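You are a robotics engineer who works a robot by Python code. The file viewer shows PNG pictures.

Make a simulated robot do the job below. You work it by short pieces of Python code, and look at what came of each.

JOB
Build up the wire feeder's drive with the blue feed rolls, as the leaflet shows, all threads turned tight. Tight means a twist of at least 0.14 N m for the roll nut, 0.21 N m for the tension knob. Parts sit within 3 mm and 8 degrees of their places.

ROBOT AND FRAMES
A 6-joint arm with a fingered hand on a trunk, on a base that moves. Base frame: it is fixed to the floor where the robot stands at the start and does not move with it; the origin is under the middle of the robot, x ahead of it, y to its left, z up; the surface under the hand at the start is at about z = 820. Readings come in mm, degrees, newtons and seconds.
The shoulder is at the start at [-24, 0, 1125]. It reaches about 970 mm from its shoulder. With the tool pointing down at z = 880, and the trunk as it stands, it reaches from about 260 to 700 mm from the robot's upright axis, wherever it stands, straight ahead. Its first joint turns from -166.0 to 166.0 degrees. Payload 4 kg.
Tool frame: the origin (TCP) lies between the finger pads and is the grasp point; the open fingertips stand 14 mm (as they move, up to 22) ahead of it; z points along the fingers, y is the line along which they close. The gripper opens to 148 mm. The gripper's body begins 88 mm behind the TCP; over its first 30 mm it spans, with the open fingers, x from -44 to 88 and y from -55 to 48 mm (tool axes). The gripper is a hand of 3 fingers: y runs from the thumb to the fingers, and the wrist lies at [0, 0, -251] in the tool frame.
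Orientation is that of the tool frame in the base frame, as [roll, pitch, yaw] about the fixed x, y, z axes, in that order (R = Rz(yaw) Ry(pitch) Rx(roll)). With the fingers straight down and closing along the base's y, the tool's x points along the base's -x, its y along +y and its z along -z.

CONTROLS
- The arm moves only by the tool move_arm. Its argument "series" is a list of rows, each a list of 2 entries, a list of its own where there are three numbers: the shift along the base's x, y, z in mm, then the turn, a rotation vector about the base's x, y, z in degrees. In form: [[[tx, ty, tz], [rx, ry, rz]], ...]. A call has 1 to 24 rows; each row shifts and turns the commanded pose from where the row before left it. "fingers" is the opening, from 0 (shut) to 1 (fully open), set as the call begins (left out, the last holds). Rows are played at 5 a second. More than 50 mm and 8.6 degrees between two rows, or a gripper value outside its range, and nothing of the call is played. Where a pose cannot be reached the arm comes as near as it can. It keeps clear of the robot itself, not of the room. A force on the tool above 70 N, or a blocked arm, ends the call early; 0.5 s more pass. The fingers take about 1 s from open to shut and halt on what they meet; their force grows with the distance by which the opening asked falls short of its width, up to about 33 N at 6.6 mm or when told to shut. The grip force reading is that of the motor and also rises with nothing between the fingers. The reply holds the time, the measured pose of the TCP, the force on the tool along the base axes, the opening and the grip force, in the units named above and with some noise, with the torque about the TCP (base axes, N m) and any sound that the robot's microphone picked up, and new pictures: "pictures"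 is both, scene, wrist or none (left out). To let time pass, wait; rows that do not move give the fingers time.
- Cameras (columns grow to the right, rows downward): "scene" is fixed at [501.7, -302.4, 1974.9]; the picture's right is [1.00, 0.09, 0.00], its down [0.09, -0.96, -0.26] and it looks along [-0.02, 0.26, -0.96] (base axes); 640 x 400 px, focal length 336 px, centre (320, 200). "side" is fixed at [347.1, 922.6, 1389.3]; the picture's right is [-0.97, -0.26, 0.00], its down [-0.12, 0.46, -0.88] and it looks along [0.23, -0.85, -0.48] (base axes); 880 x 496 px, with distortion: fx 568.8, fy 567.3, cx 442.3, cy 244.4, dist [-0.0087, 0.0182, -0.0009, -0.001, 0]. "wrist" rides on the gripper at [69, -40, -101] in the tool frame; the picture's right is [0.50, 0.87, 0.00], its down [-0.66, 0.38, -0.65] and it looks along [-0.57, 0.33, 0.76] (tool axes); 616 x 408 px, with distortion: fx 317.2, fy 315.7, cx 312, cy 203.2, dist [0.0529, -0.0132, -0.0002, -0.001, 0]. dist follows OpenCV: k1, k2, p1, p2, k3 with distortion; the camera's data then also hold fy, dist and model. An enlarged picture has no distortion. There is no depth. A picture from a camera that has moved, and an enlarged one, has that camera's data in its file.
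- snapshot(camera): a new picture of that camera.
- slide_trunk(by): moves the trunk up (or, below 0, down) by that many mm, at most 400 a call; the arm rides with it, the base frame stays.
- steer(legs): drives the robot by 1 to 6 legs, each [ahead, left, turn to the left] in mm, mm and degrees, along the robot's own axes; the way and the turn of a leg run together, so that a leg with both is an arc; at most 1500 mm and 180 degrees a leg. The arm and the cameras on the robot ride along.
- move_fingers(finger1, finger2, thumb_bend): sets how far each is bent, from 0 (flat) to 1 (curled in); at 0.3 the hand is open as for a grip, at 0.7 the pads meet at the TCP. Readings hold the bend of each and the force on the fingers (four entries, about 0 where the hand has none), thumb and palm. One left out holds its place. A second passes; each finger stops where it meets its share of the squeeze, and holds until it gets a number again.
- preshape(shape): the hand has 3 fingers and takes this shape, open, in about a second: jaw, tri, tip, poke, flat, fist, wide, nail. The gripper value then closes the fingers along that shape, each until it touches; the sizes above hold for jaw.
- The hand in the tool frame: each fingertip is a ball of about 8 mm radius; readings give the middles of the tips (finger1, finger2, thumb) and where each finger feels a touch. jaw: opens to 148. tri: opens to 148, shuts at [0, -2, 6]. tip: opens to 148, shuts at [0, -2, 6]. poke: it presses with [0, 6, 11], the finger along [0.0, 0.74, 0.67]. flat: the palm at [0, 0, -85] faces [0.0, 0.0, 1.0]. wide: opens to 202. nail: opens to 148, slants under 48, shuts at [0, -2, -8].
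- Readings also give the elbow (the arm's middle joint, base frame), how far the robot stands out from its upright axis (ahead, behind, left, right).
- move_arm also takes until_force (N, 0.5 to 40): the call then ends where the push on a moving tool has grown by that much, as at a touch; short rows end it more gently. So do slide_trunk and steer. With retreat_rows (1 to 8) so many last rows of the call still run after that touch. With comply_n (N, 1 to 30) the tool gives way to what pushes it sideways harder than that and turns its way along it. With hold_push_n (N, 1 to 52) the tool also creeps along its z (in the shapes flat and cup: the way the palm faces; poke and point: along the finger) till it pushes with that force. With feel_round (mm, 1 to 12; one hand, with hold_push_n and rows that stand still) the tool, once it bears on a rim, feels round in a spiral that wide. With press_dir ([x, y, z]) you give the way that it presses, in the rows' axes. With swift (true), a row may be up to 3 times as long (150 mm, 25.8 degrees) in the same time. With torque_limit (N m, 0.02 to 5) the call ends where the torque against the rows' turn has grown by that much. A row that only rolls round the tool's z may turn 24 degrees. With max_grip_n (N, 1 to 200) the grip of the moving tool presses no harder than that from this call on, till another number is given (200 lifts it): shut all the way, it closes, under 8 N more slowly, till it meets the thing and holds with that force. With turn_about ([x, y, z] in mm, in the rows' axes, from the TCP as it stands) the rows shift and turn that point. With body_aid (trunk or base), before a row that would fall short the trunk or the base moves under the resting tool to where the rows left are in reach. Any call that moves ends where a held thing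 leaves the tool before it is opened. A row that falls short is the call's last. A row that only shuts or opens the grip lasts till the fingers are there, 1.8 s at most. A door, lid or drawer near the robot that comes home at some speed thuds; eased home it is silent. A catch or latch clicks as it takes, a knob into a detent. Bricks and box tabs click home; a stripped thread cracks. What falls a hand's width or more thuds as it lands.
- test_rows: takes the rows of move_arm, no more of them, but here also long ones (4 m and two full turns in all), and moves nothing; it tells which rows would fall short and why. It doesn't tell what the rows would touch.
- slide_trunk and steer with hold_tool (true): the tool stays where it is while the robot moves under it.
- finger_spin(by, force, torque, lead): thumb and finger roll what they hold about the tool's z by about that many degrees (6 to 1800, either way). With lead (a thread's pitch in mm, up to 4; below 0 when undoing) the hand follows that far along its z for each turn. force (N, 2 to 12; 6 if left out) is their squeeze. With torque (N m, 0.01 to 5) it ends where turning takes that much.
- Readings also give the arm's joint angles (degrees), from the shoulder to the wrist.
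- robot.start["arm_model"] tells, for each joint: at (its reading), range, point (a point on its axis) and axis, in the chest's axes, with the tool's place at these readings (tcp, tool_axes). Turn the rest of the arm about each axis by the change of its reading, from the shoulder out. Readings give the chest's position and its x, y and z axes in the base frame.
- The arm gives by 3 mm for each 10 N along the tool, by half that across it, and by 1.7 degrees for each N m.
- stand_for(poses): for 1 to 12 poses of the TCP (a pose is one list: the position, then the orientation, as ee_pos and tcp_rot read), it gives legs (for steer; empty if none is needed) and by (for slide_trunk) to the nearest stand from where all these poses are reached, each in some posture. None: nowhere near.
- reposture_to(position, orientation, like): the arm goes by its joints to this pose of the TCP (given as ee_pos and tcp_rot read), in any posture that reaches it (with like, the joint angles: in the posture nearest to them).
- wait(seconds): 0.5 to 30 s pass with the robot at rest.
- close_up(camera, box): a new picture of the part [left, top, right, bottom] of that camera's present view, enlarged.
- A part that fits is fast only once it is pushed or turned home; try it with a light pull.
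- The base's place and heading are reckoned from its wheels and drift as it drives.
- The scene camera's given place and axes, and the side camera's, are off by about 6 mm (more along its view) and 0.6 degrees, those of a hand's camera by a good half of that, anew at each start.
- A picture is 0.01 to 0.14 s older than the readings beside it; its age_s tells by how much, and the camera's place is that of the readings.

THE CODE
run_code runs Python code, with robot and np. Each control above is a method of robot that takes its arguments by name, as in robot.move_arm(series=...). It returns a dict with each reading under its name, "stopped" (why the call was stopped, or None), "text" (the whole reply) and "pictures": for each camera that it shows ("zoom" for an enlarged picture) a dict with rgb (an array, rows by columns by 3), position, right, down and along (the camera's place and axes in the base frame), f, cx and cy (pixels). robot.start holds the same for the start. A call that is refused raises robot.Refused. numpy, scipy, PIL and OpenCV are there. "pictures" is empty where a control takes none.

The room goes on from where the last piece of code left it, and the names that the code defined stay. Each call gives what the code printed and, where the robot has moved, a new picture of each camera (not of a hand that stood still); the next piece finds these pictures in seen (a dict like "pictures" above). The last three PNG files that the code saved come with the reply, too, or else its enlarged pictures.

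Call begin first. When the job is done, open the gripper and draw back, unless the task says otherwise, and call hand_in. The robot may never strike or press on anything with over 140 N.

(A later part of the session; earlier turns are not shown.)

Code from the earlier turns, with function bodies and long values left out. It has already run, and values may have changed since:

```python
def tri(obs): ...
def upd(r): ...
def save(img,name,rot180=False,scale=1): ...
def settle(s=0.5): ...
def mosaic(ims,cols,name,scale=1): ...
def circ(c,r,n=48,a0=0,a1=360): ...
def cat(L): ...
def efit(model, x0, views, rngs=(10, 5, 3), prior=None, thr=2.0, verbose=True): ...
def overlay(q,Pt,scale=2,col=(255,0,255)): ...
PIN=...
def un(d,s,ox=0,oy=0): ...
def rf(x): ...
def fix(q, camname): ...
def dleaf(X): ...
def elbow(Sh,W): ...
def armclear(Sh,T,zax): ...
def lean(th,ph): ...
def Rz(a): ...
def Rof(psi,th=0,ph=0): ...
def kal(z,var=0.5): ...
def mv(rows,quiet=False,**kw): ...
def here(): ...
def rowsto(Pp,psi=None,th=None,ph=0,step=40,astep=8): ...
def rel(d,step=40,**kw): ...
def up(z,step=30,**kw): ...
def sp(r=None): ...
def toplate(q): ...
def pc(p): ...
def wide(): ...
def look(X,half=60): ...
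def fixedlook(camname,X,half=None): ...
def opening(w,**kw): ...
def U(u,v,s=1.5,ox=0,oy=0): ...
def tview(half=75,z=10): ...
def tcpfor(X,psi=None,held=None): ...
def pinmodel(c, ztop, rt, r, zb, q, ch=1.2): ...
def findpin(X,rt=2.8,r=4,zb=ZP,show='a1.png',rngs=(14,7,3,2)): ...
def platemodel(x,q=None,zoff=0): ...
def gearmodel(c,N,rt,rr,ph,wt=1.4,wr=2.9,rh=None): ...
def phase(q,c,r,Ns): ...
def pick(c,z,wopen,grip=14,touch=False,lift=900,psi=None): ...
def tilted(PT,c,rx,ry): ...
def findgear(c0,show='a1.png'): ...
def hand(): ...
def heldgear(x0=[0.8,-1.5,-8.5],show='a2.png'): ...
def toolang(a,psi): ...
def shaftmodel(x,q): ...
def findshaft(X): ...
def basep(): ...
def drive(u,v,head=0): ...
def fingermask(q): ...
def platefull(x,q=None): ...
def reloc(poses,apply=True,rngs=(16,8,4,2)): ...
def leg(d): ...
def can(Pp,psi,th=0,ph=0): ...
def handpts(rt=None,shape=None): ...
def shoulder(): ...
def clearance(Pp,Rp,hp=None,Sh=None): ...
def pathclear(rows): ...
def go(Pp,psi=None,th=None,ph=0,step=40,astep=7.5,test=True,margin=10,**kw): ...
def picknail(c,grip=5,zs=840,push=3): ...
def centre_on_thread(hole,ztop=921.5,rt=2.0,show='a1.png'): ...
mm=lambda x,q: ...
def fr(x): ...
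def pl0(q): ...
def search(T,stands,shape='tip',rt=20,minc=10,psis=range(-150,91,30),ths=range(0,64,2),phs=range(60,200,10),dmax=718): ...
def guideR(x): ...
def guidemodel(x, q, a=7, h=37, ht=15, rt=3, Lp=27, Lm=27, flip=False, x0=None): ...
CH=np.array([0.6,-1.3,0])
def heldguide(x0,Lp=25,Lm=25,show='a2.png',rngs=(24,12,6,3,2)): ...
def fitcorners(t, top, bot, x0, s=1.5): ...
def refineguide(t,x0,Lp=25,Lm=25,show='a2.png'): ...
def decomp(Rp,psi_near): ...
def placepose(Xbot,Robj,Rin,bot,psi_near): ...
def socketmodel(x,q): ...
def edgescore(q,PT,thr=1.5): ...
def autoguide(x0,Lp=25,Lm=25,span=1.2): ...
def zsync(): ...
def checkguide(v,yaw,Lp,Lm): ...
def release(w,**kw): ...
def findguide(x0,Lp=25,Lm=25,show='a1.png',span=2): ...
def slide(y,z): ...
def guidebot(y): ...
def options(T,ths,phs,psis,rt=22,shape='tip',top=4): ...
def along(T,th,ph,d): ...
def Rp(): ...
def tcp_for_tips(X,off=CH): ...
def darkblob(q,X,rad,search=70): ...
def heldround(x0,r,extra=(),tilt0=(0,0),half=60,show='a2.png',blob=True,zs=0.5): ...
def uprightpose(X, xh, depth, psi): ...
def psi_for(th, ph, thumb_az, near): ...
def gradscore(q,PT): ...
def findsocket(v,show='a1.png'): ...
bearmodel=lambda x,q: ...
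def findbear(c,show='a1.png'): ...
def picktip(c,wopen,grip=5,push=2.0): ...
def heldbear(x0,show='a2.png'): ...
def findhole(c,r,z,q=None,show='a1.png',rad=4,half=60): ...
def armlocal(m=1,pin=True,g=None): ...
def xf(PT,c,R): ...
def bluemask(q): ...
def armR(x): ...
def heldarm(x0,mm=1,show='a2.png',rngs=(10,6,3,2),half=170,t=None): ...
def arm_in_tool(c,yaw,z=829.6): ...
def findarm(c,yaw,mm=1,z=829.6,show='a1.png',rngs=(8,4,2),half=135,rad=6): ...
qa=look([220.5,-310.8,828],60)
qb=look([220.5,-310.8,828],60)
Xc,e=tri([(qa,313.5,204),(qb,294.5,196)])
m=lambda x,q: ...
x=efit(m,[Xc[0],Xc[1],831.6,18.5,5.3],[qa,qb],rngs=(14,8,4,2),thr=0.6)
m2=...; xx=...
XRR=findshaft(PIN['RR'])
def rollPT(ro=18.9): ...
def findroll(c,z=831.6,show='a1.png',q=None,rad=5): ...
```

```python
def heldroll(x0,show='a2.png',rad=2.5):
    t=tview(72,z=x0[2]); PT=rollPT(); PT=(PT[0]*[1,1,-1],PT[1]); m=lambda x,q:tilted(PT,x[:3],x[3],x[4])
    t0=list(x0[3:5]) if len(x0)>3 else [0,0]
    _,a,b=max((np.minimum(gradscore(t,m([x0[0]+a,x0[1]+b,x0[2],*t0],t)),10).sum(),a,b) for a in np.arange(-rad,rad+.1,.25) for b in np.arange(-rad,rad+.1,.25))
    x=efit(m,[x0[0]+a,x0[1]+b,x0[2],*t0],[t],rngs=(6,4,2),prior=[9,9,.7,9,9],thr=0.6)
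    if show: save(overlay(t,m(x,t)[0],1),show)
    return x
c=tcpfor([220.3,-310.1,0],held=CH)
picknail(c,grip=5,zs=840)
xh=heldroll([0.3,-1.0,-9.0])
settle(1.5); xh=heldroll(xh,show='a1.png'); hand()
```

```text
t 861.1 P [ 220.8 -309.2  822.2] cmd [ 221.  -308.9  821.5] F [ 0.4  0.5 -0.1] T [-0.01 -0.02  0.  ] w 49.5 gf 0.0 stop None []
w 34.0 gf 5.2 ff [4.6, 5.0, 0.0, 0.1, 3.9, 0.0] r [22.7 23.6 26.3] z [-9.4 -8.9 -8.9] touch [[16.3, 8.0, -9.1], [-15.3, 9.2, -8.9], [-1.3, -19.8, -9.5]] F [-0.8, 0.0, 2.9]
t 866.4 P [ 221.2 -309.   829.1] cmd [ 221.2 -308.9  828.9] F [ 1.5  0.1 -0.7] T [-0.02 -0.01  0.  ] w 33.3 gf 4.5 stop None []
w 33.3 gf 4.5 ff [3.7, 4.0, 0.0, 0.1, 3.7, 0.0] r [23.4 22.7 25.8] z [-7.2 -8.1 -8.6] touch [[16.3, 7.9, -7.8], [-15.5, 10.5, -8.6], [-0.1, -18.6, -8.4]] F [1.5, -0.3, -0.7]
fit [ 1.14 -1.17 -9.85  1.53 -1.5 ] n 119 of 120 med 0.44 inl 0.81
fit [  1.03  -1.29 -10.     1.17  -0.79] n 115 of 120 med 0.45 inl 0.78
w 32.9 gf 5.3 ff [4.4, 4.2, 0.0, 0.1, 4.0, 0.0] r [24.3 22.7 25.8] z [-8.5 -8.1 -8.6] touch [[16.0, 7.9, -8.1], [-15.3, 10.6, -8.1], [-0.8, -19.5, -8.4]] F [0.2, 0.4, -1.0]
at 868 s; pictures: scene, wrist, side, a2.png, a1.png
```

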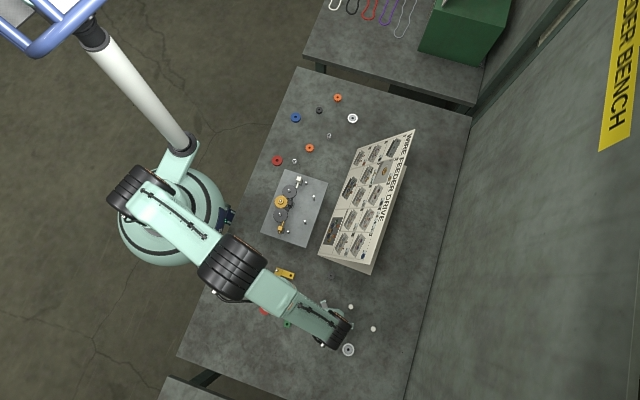

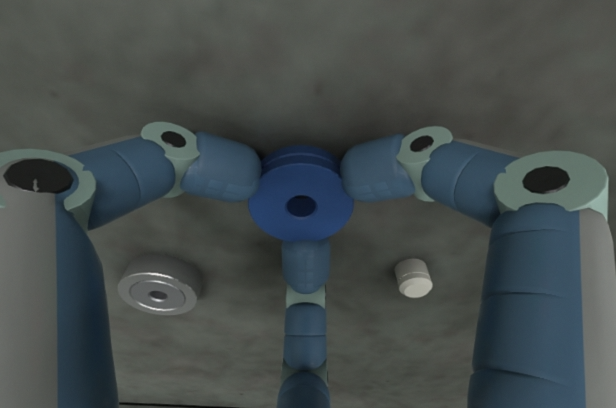

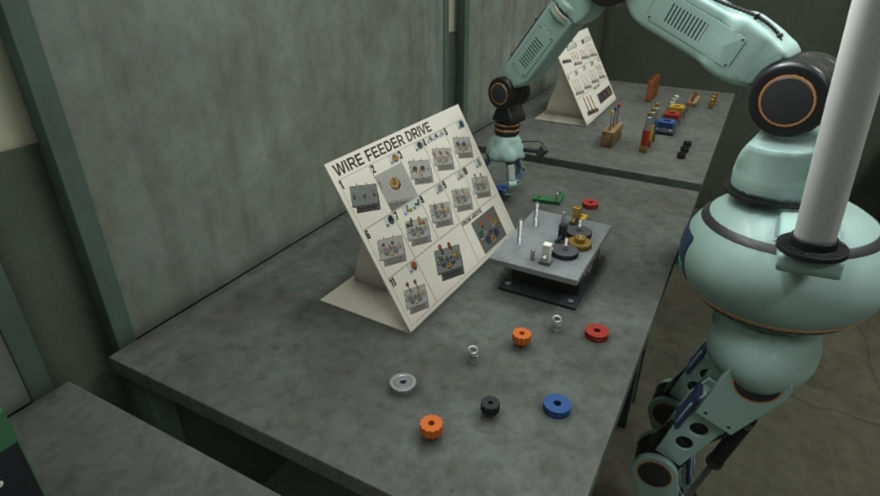

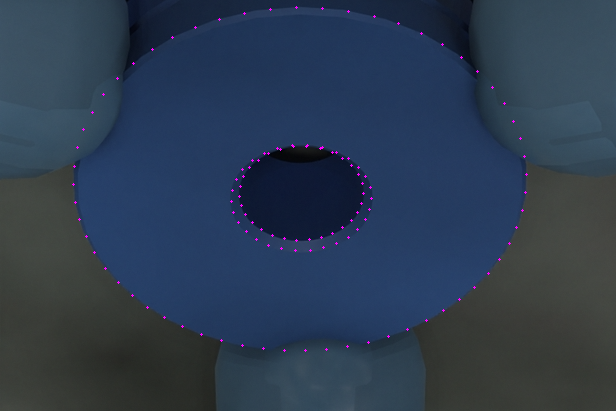

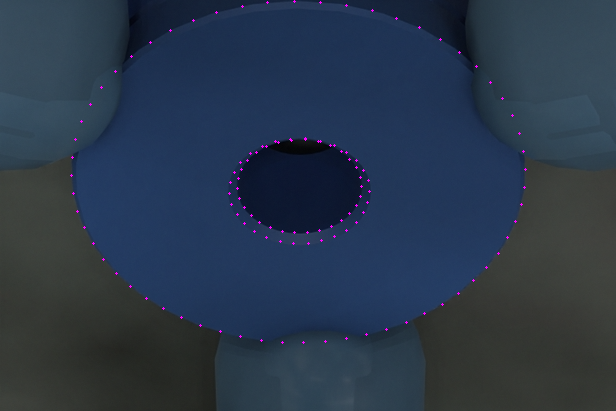

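```python
up(880,step=18); go([20,-180,955],step=45,test=False)
T=tcpfor([XRR[0],XRR[1],955],held=xh); go(T,step=40,test=False); up(930,step=13); settle()
xh=heldroll(xh,show='a2.png'); hand()
T=tcpfor([XRR[0],XRR[1],930],held=xh); print(T-here()); go(T,test=False)
r=rel([0,0,-18.5],step=2.5,until_force=2.5); settle(); sp()
xh=heldroll(xh,show='a2.png'); d=centre_on_thread(xh)
```

```text
fit [ 0.69 -1.48 -9.85  1.36 -0.34] n 117 of 120 med 0.45 inl 0.82
w 33.1 gf 5.1 ff [4.5, 4.0, 0.0, 0.1, 3.3, 0.0] r [23.3 24.3 25.4] z [-8.  -8.2 -9.5] touch [[15.5, 7.9, -8.0], [-15.2, 10.5, -8.3], [-1.7, -19.3, -9.0]] F [1.0, 0.1, -1.2]
[-1.13  0.12  0.18]
t 877.1 P [-41.8 -39.1 911.6] cmd [-42.6 -40.3 911.8] F [-0.8  0.1 -1.1] T [-0.02  0.03 -0.02] w 33.1 gf 5.1 stop None []
fit [ 0.72 -1.48 -9.88  1.3  -0.34] n 117 of 120 med 0.45 inl 0.8
fit [-0.57 -1.93] n 46 of 48 med 0.29 inl 0.89
shaft-hole [ 1.05 -0.86 -0.  ]
at 877 s; pictures: scene, wrist, side, a2.png, a1.png
```

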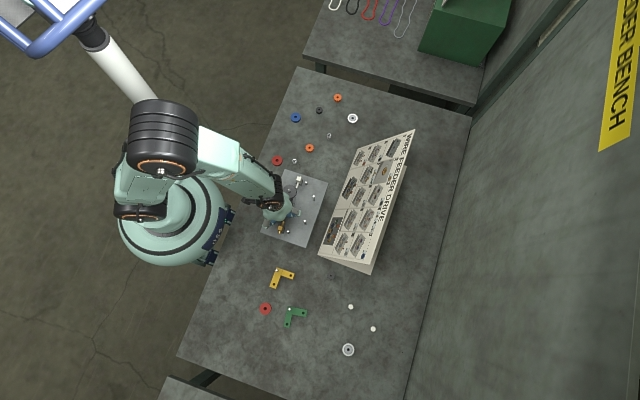

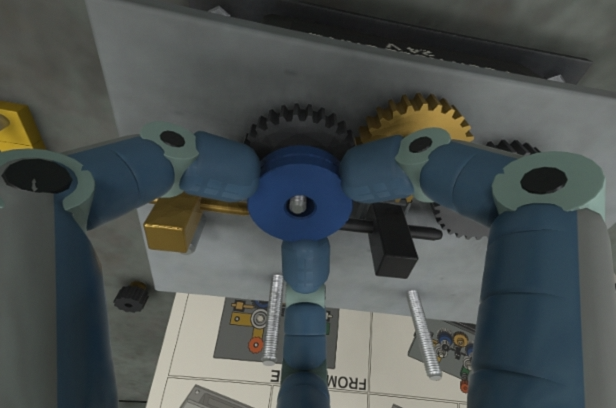

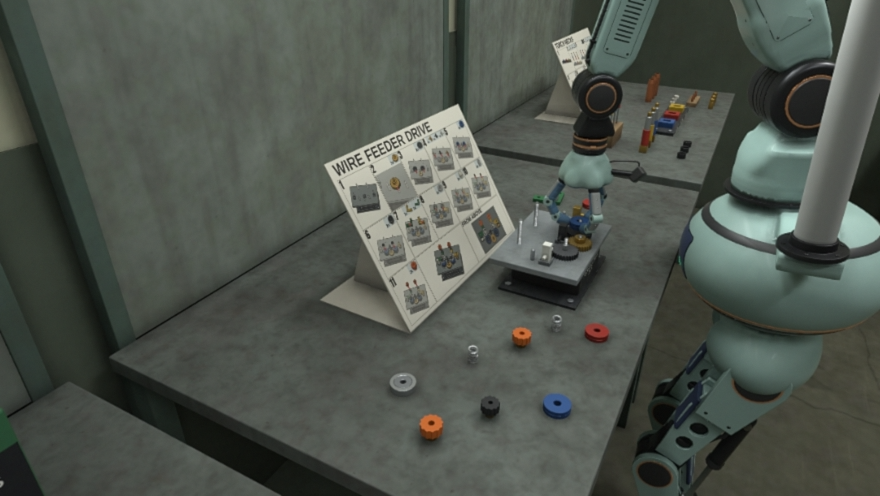

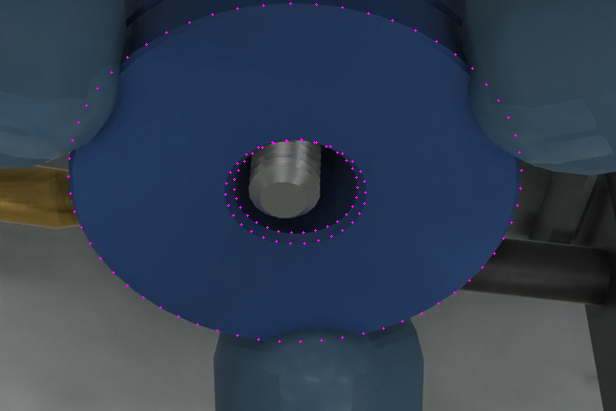

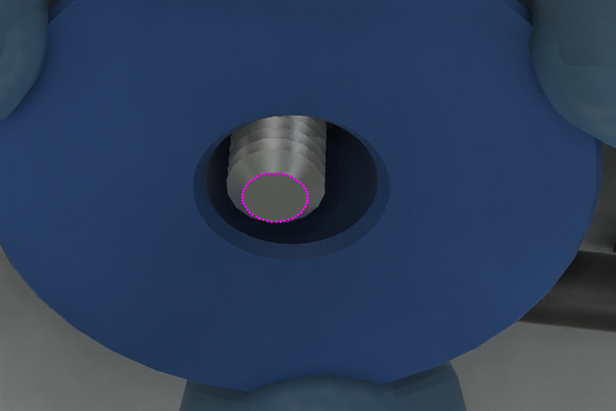

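```python
rel([0.7,-0.86,0]); settle(); d=centre_on_thread(xh)
r=rel([0,0,-11],step=1.0,until_force=2.5); settle(); sp(); hand(); zsync()
xh=heldroll(xh,show='a2.png')
```

```text
fit [ 1.25 -1.85] n 46 of 48 med 0.2 inl 0.96
shaft-hole [-0.63 -0.17 -0.  ]
t 881.1 P [-42.6 -41.5 901.6] cmd [-42.2 -41.2 900.9] F [-1.2  0.4  0.2] T [ 0.   -0.02  0.03] w 33.1 gf 4.8 stop None []
w 33.1 gf 4.8 ff [4.1, 4.6, 0.1, 0.0, 3.8, 0.0] r [24.4 23.5 25.4] z [-8.  -8.3 -9.5] touch [[16.2, 7.9, -7.2], [-15.2, 8.6, -8.4], [-1.0, -20.3, -8.9]] F [-1.1, 0.7, 0.2]
fit [  1.04  -1.9  -10.02   0.16  -0.09] n 106 of 120 med 0.35 inl 0.82
at 881 s; pictures: scene, wrist, side, a1.png, a2.png
```

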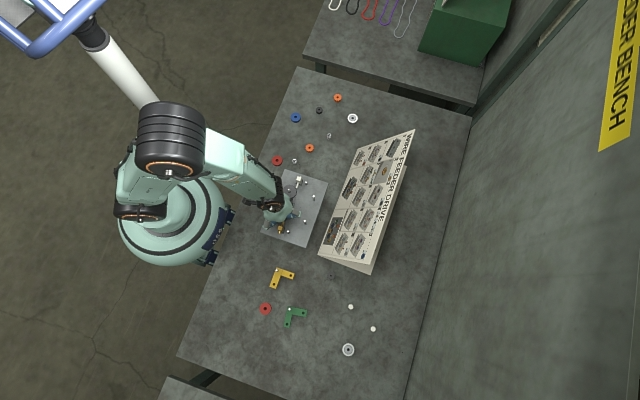

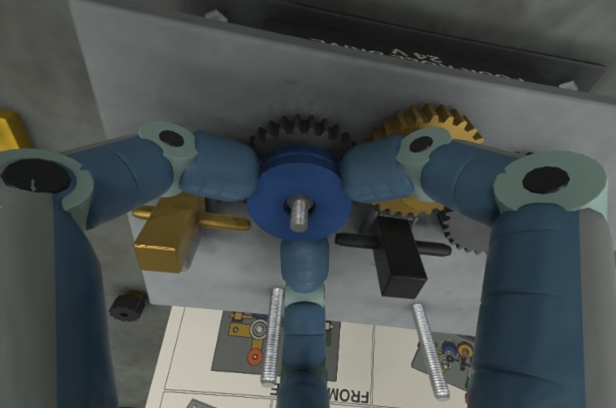

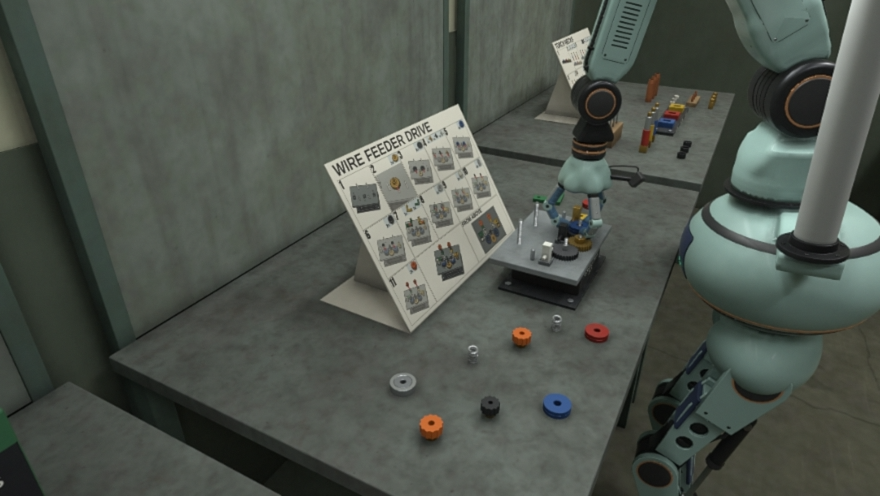

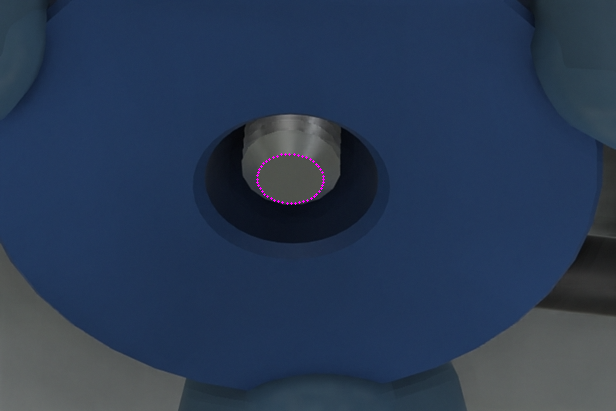

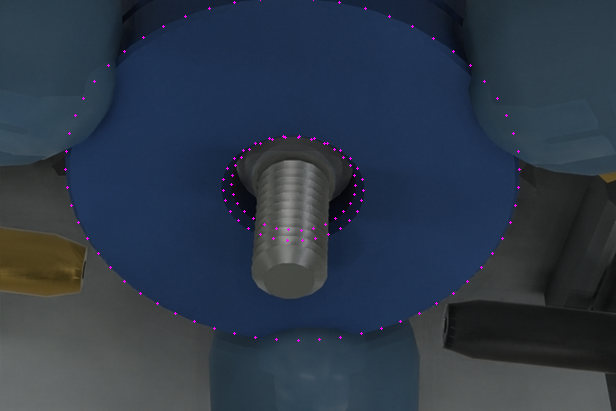

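```python
r=rel([0,0,-2.5],step=0.6,until_force=2); sp(); 
release(42); up(945,step=12); settle()
x=findroll([-44,-42.5],z=909.3,show='a2.png',rad=3); print(x)
opening(49)
go([-44.3,43.1,945],psi=-10,step=30); up(940); settle()
XRL=findshaft(PIN['RL'])
```

```text
STOPPED stopped in row 2: the force on the tool changed by as much as was asked; the commanded pose now lies on the row's line, as far along as the tool got []
t 882.1 P [-42.6 -41.5 901.9] cmd [-42.2 -41.2 901.9] F [-0.5  0.6 -1.3] T [-0.02 -0.01 -0.02] w 32.9 gf 5.7 stop stopped in row 2: the force on the tool changed by as much as was asked; the commanded pose now lies on the row's line, as far along as the tool got []
t 883.5 P [-41.4 -40.5 903. ] cmd [-41.4 -40.5 903. ] F [ 1.  -0.9 -0.5] T [ 0.04 -0.    0.01] w 40.8 gf 0.0 stop None []
fit [-41.3  -42.08] n 79 of 120 med 0.69 inl 0.72
[-41.3  -42.08]
fit [-43.13  43.56] n 55 of 80 med 0.24 inl 0.93
off [1.17 0.46]
at 888 s; pictures: scene, wrist, side, a2.png, a1.png
```

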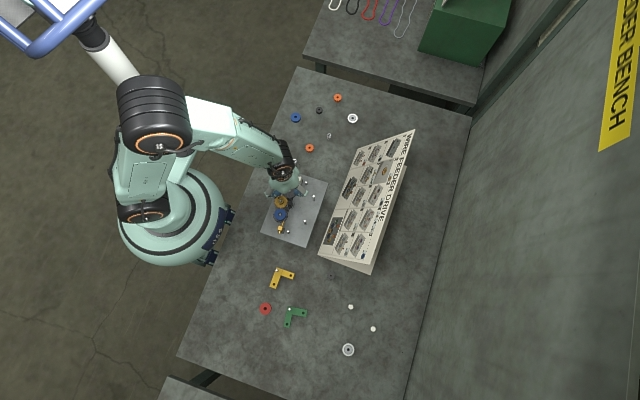

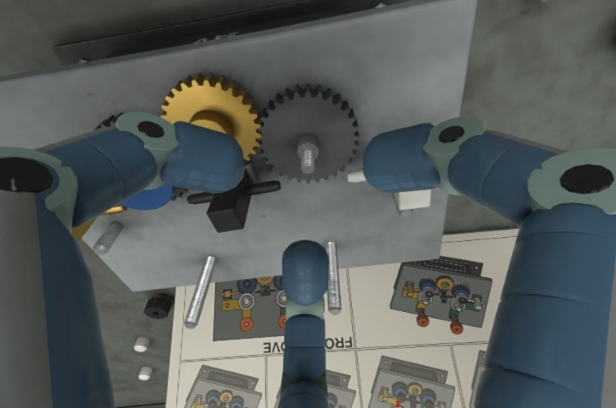

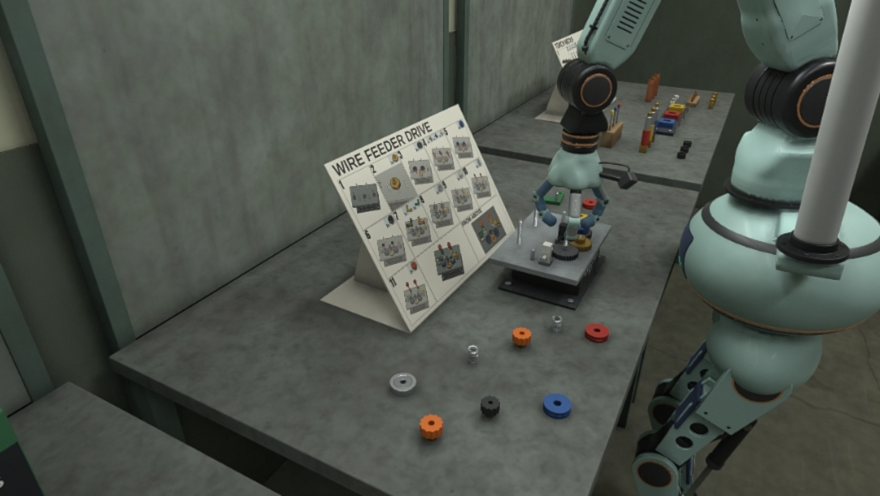

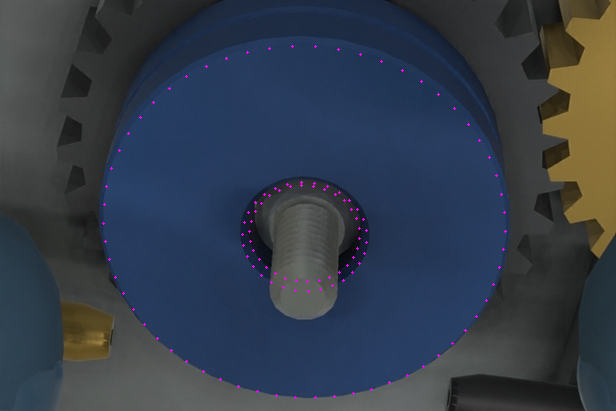

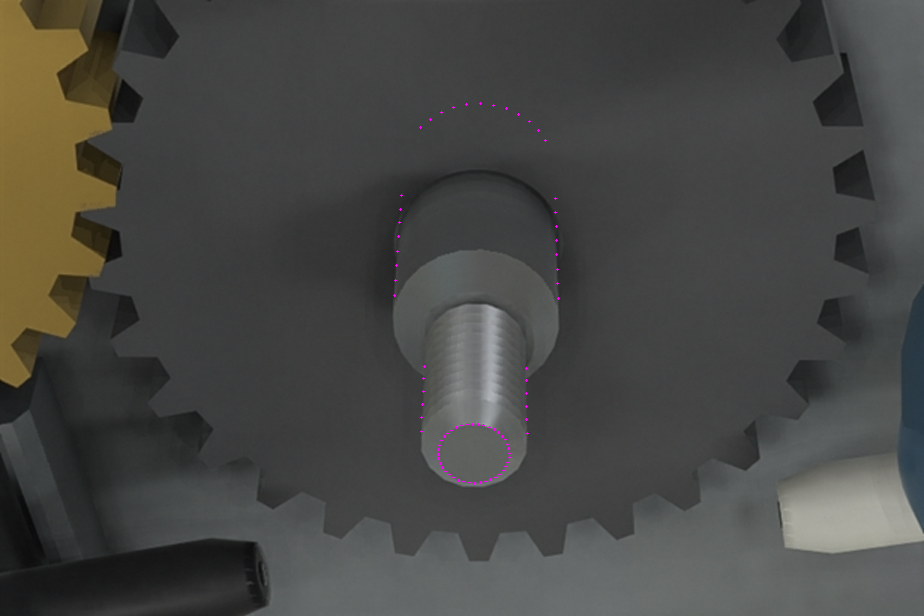

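```python
def checkroll(name,views,zs=909.5):
    X=np.array(PIN[name],float); qs=[]
    for p,psi,th,ph in views:
        go(p,psi=psi,th=th,ph=ph,step=30); settle(); q=look([X[0],X[1],910],70); qs.append(q)
        _,a,b=max((gradscore(q,circ([X[0]+a,X[1]+b,921.5],2.05,30)).sum(),a,b) for a in np.arange(-3,3.1,.2) for b in np.arange(-3,3.1,.2))
        xs=efit(lambda x,q:circ([x[0],x[1],921.5],2.05),[X[0]+a,X[1]+b],[q],rngs=(4,2),thr=.6,verbose=False)
        PT=rollPT(); m=lambda x,q:tilted(PT,[xs[0]+x[3],xs[1]+x[4],x[0]],x[1],x[2])
        _,z=max((np.minimum(gradscore(q,m([z,0,0,0,0],q)),10).sum(),z) for z in np.arange(905,915,.2))
        x=efit(m,[z,0,0,0,0],[q],rngs=(6,4,2),thr=.6,prior=[9,9,9,.05,.05]); print('shaft',xs,'roll top z,tilt',x[:3])
        q['ov']=overlay(q,np.vstack([m(x,q)[0],circ([xs[0],xs[1],921.5],2.05)[0]]),1.2)
    mosaic([q['ov'] for q in qs],len(qs),'m.png')
up(960); opening(100)
checkroll('RR',[([-30,-43,965],10,0,0),([-44,-30,965],90,0,0)])
```

```text
fit [909.8   -0.15  -2.1   -0.01  -0.14] n 101 of 120 med 0.43 inl 0.81
shaft [-43.66 -42.07] roll top z,tilt [909.8   -0.15  -2.1 ]
fit [909.99   1.52   0.07   0.16  -0.02] n 102 of 120 med 0.35 inl 0.9
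shaft [-43.56 -41.81] roll top z,tilt [909.99   1.52   0.07]
at 895 s; pictures: scene, wrist, side, m.png
```

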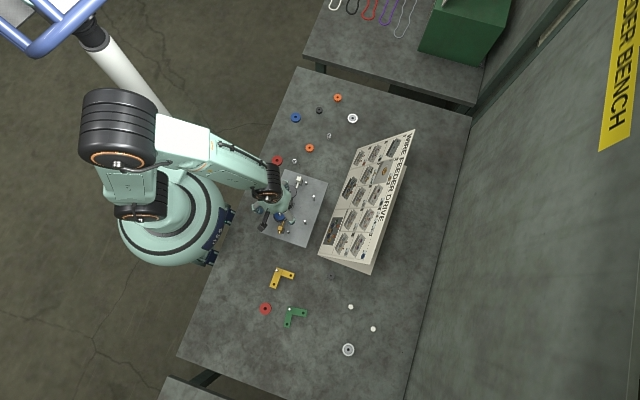

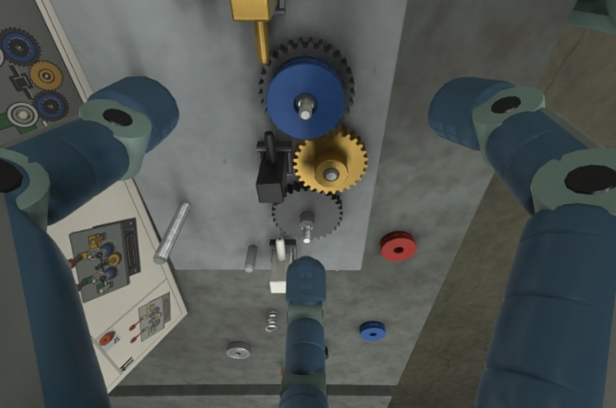

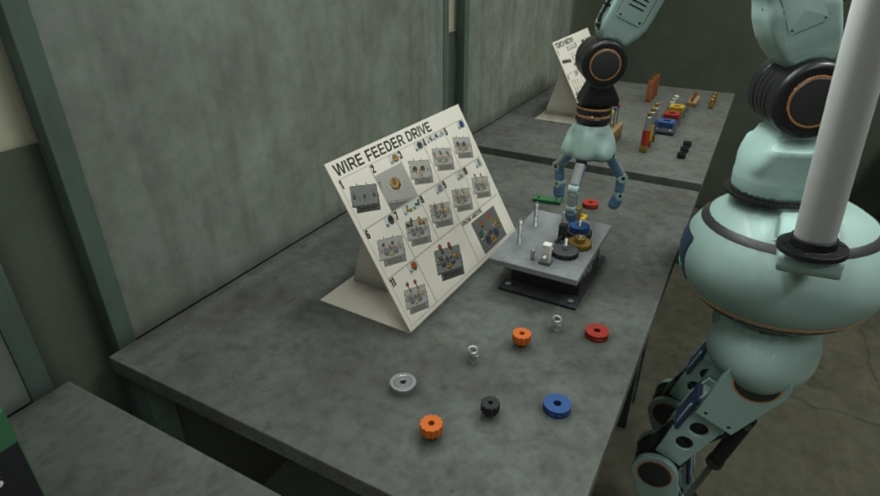

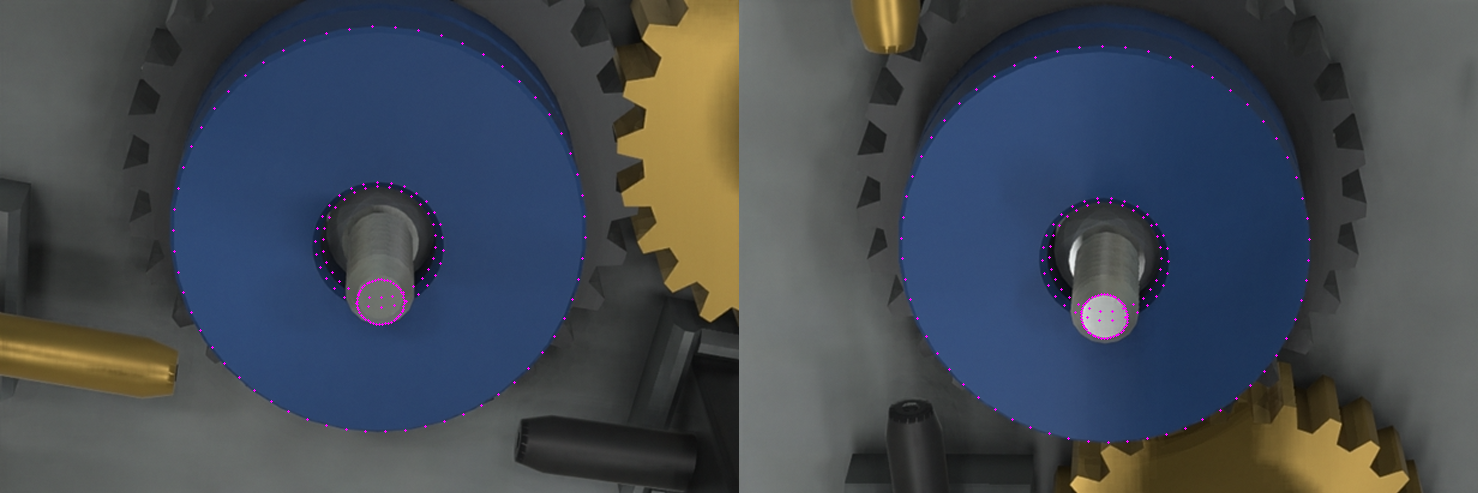

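```python
up(975); opening(49)
go([-100,200,975],psi=-10); go([-137,346,900],psi=-10); go([-137,346,865],step=15); settle()
B1=findroll([-136.8,346],z=831.3,show='a3.png')
c=tcpfor([B1[0],B1[1],0],held=CH)
picknail(c,grip=5,zs=840)
xh=heldroll([0.8,-1.3,-9.8])
```

```text
fit [-136.81  348.01] n 114 of 120 med 0.35 inl 0.89
t 909.1 P [-134.5  347.9  820.8] cmd [-135.   348.5  817.9] F [ 0.6 -0.2  2.5] T [ 0.01 -0.03  0.03] w 49.0 gf 0.0 stop None []
w 34.7 gf 5.3 ff [4.4, 4.4, 0.0, 0.0, 3.8, 0.0] r [24.4 24.2 24.4] z [-8.8 -8.5 -9.2] touch [[16.1, 9.9, -6.8], [-16.1, 8.6, -6.5], [0.1, -20.9, -7.5]] F [0.7, 0.0, 2.0]
t 912.6 P [-134.5  348.3  826.9] cmd [-134.8  348.4  827. ] F [ 0.7  0.2 -0.5] T [0.   0.   0.02] w 34.4 gf 4.8 stop None []
w 34.4 gf 4.8 ff [3.7, 3.7, 0.0, 0.0, 3.1, 0.0] r [24.4 24.2 24.4] z [-8.8 -8.5 -9.2] touch [[15.7, 10.5, -9.4], [-15.3, 8.3, -9.2], [1.4, -18.8, -8.3]] F [0.7, 0.0, -0.5]
fit [  1.11  -0.93 -12.4   -0.61  -0.3 ] n 121 of 120 med 0.46 inl 0.79
at 913 s; pictures: scene, wrist, side, a3.png, a2.png
```

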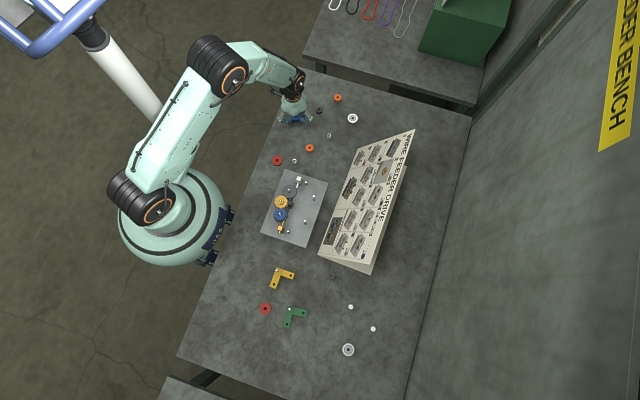

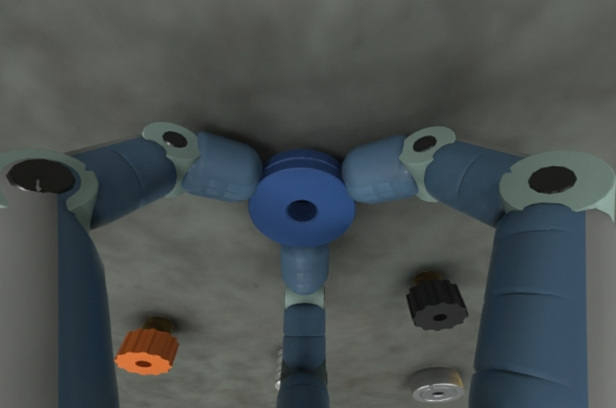

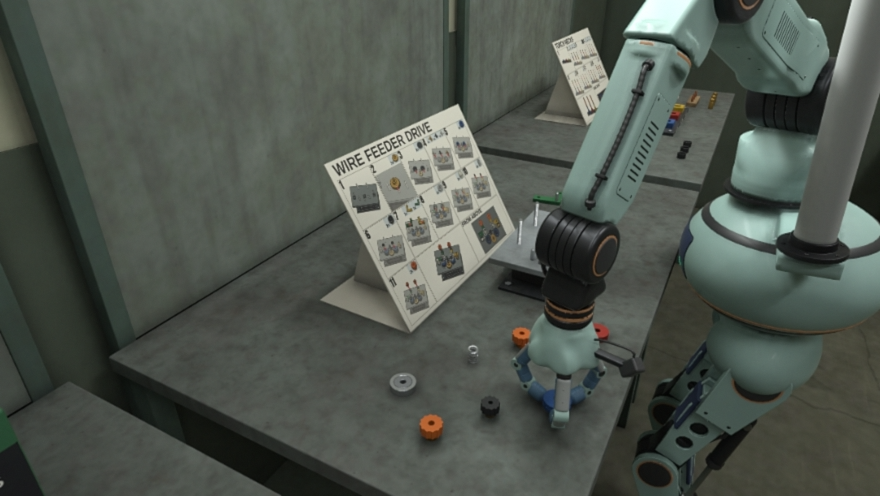

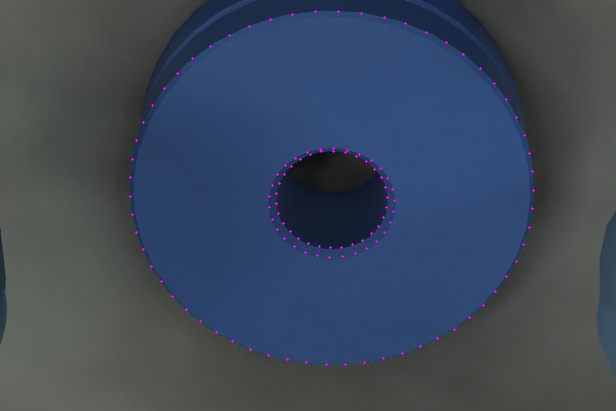

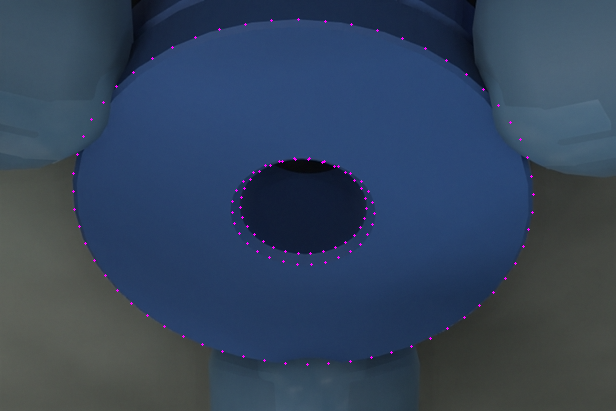

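```python
up(880,step=18); go([-90,200,955],step=45,test=False)
T=tcpfor([XRL[0],XRL[1],955],held=xh); go(T,step=40,test=False); up(928,step=13); settle()
xh=heldroll(xh,show='a2.png'); hand()
T=tcpfor([XRL[0],XRL[1],928],held=xh); print(T-here()); go(T,test=False)
r=rel([0,0,-18.5],step=2.5,until_force=2.5); settle(); sp()
xh=heldroll(xh,show='a2.png'); d=centre_on_thread(xh)
```

```text
fit [  1.12  -1.01 -12.29  -0.96  -0.37] n 119 of 120 med 0.44 inl 0.83
w 33.9 gf 5.2 ff [3.8, 3.4, 0.0, 0.0, 3.4, 0.0] r [24.4 24.2 24.8] z [-8.8 -8.5 -8.5] touch [[16.1, 8.9, -9.2], [-15.5, 7.6, -9.0], [1.4, -19.5, -9.5]] F [0.0, -0.7, -0.7]
[-0.15  0.31  0.11]
t 920.7 P [-42.   43.5 909.7] cmd [-41.7  43.6 909.5] F [ 0.1 -0.2 -1. ] T [-0.    0.02 -0.01] w 33.9 gf 4.6 stop None []
fit [  1.1   -1.01 -12.26  -0.95  -0.39] n 117 of 120 med 0.39 inl 0.8
fit [ 1.44 -0.93] n 45 of 48 med 0.22 inl 0.96
shaft-hole [-0.22  0.28  0.  ]
at 921 s; pictures: scene, wrist, side, a2.png, a1.png
```

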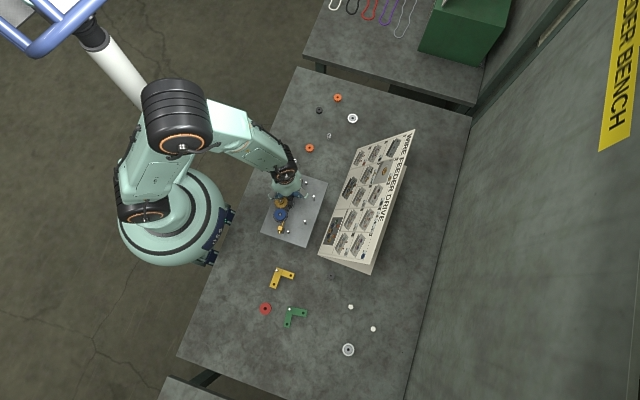

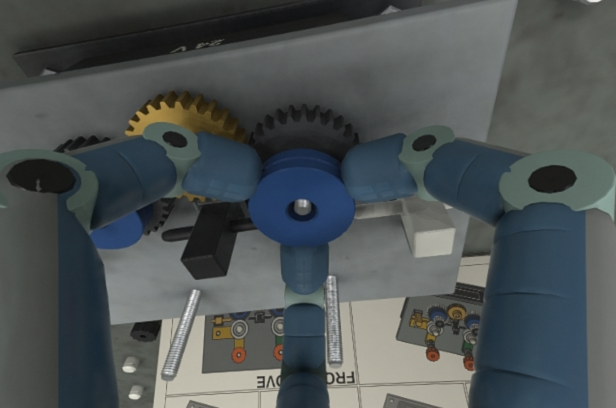

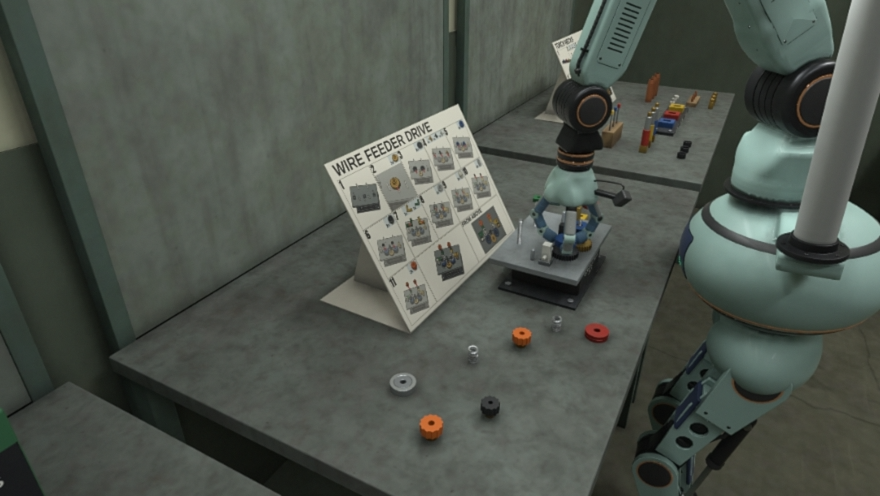

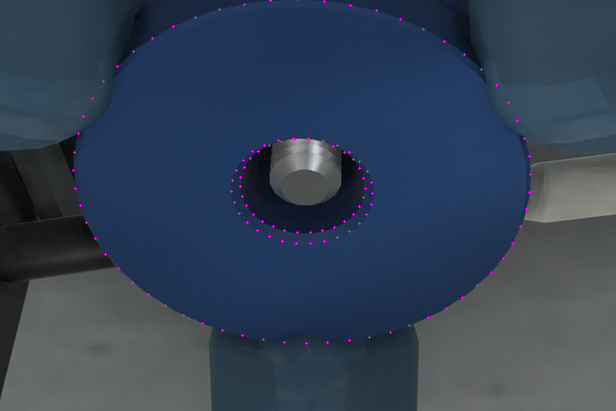

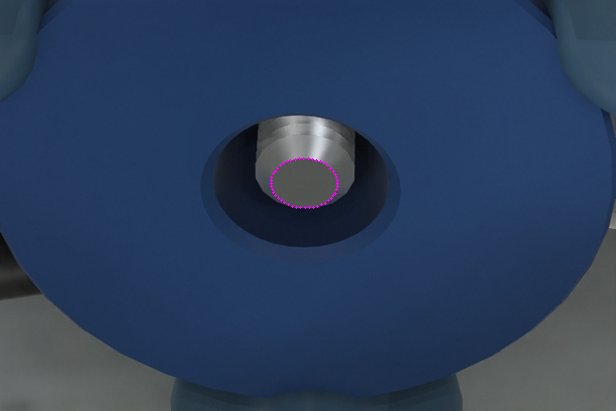

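```python
rel([-0.15,0.25,0])
r=rel([0,0,-9.5],step=1.0,until_force=2.5); settle(); sp(); hand(); zsync()
xh=heldroll(xh,show='a2.png')
if here()[2]<903:
    release(42); up(960,step=12); opening(100)
    checkroll('RL',[([-30,43,965],-10,0,0),([-44,30,965],-90,0,0)])
```

```text
STOPPED stopped in row 5: the force on the tool changed by as much as was asked; the commanded pose now lies on the row's line, as far along as the tool got []
t 923.0 P [-42.1  43.4 908.8] cmd [-41.8  43.9 907.2] F [ 1.  -0.6 -1.2] T [ 0.   -0.01  0.02] w 33.4 gf 5.1 stop None []
w 33.4 gf 5.1 ff [3.5, 3.5, 0.0, 0.0, 3.2, 0.0] r [24.3 24.2 24.8] z [-7.7 -8.5 -8.5] touch [[16.5, 9.0, -7.6], [-15.8, 8.5, -9.3], [1.0, -19.2, -8.0]] F [0.8, -0.8, -1.2]
fit [  1.41  -0.98 -11.9    0.07  -1.58] n 113 of 120 med 0.46 inl 0.76
at 923 s; pictures: scene, wrist, side, a2.png
```

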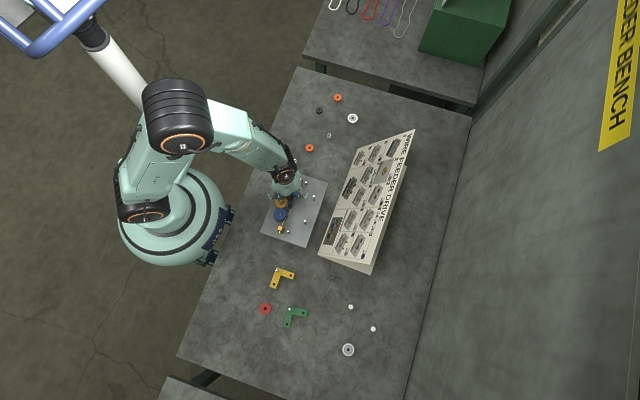

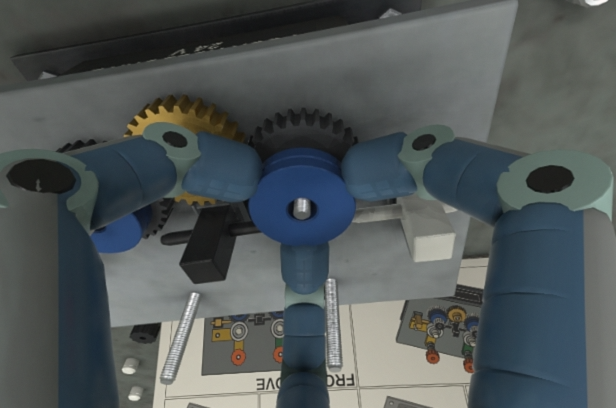

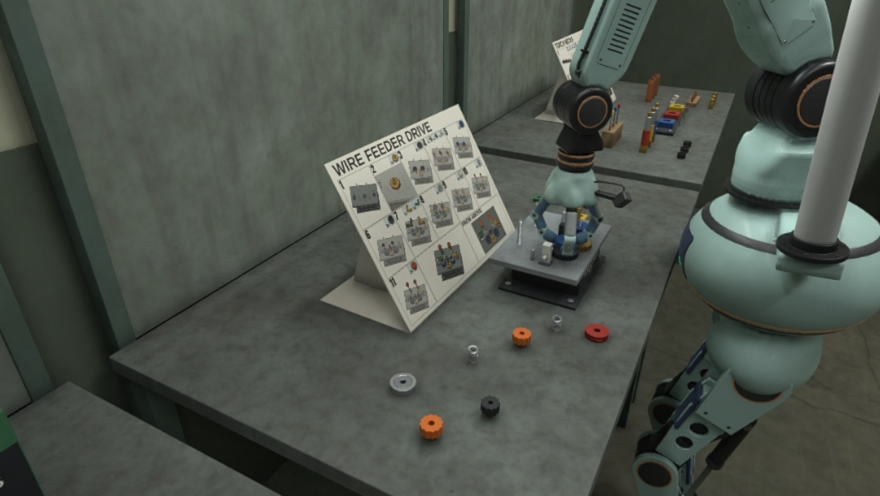

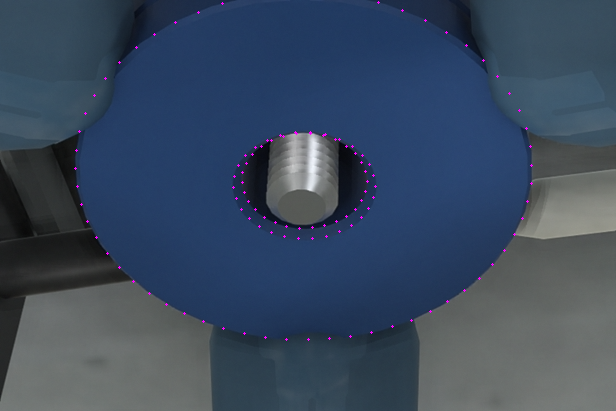

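```python
d=centre_on_thread(xh); print(here())
rel(np.clip(d,-.5,.5)*0.7)
r=rel([0,0,900-here()[2]],step=0.7,until_force=4); sp(); settle(); sp(); hand(); zsync()
xh=heldroll(xh,show='a2.png')
```

```text
fit [-0.03 -0.41] n 46 of 48 med 0.19 inl 0.89
shaft-hole [ 1.48 -0.49  0.  ]
[-41.81  43.87 908.8 ]
STOPPED stopped in row 13: the force on the tool changed by as much as was asked; the commanded pose now lies on the row's line, as far along as the tool got []
t 926.6 P [-42.2  43.4 901.2] cmd [-41.5  43.5 901.2] F [-1.4  0.6 -1.7] T [ 0.05 -0.02 -0.02] w 33.4 gf 4.8 stop stopped in row 13: the force on the tool changed by as much as was asked; the commanded pose now lies on the row's line, as far along as the tool got []
t 927.1 P [-41.8  43.2 901.7] cmd [-41.5  43.5 901.2] F [-1.8  1.7 -2.2] T [-0.01 -0.06 -0.06] w 33.4 gf 4.7 stop None []
w 33.4 gf 4.7 ff [4.8, 3.1, 0.0, 0.0, 4.1, 0.1] r [24.3 22.4 24.8] z [-7.8 -8.8 -8.5] touch [[15.5, 9.4, -8.6], [-15.0, 7.5, -9.7], [-0.2, -20.8, -8.6]] F [-1.3, 2.1, -2.2]
fit [  1.81  -1.32 -11.75  -0.69   0.  ] n 106 of 120 med 0.3 inl 0.85
at 927 s; pictures: scene, wrist, side, a1.png, a2.png
```

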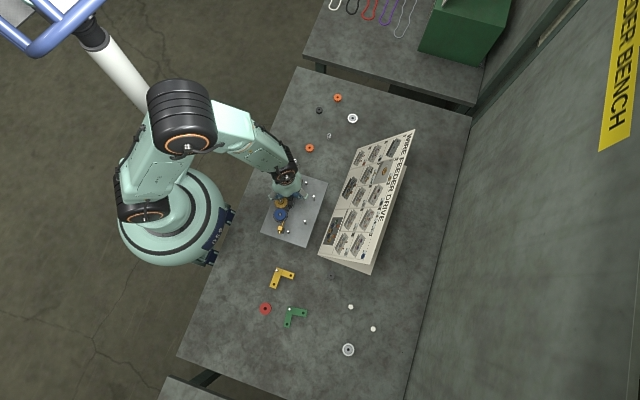

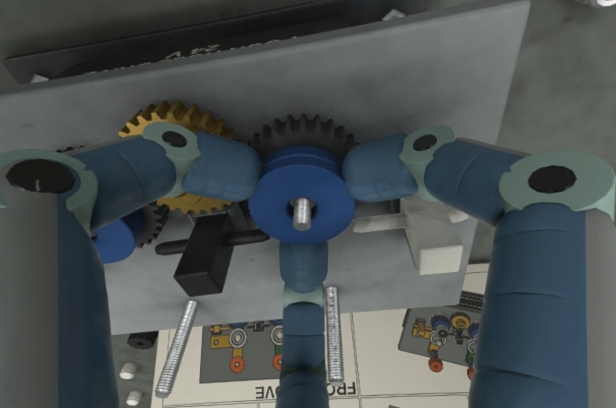

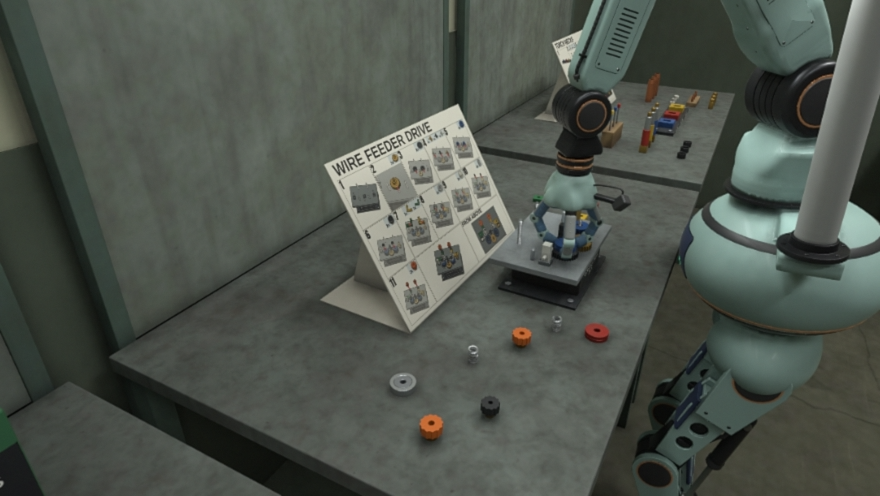

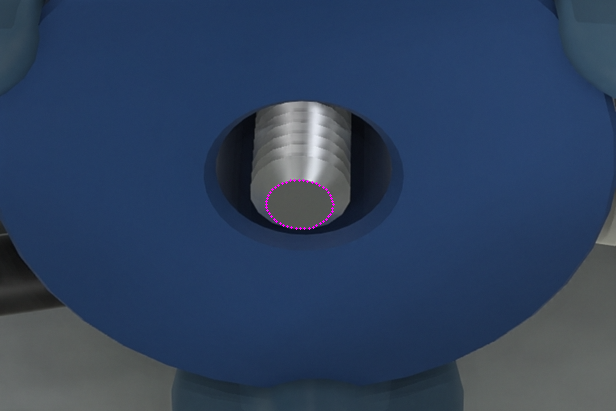

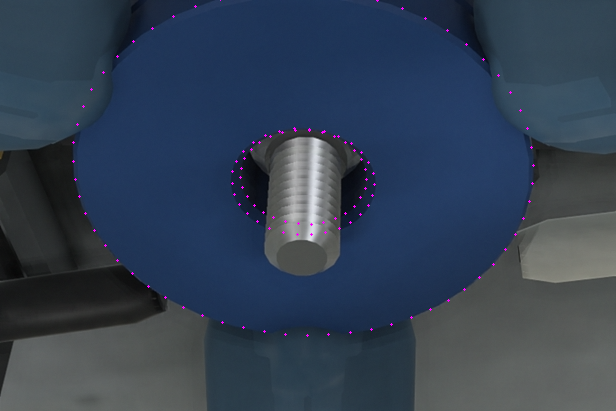

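```python
release(40); up(960,step=12); opening(100)
checkroll('RL',[([-30,43,965],-10,0,0),([-44,30,965],-90,0,0)])
```

```text
t 928.5 P [-41.4  45.1 902.4] cmd [-41.4  45.1 902.4] F [-1.1  0.9  0.7] T [-0.05 -0.01 -0.03] w 38.7 gf 0.0 stop None []
fit [912.35  -3.63   0.56  -0.79   0.02] n 80 of 120 med 0.56 inl 0.8
shaft [-42.75  44.84] roll top z,tilt [912.35  -3.63   0.56]
fit [911.06  -0.6    0.86   0.11   0.34] n 113 of 120 med 0.31 inl 0.84
shaft [-43.27  43.91] roll top z,tilt [911.06  -0.6    0.86]
at 935 s; pictures: scene, wrist, side, m.png
```

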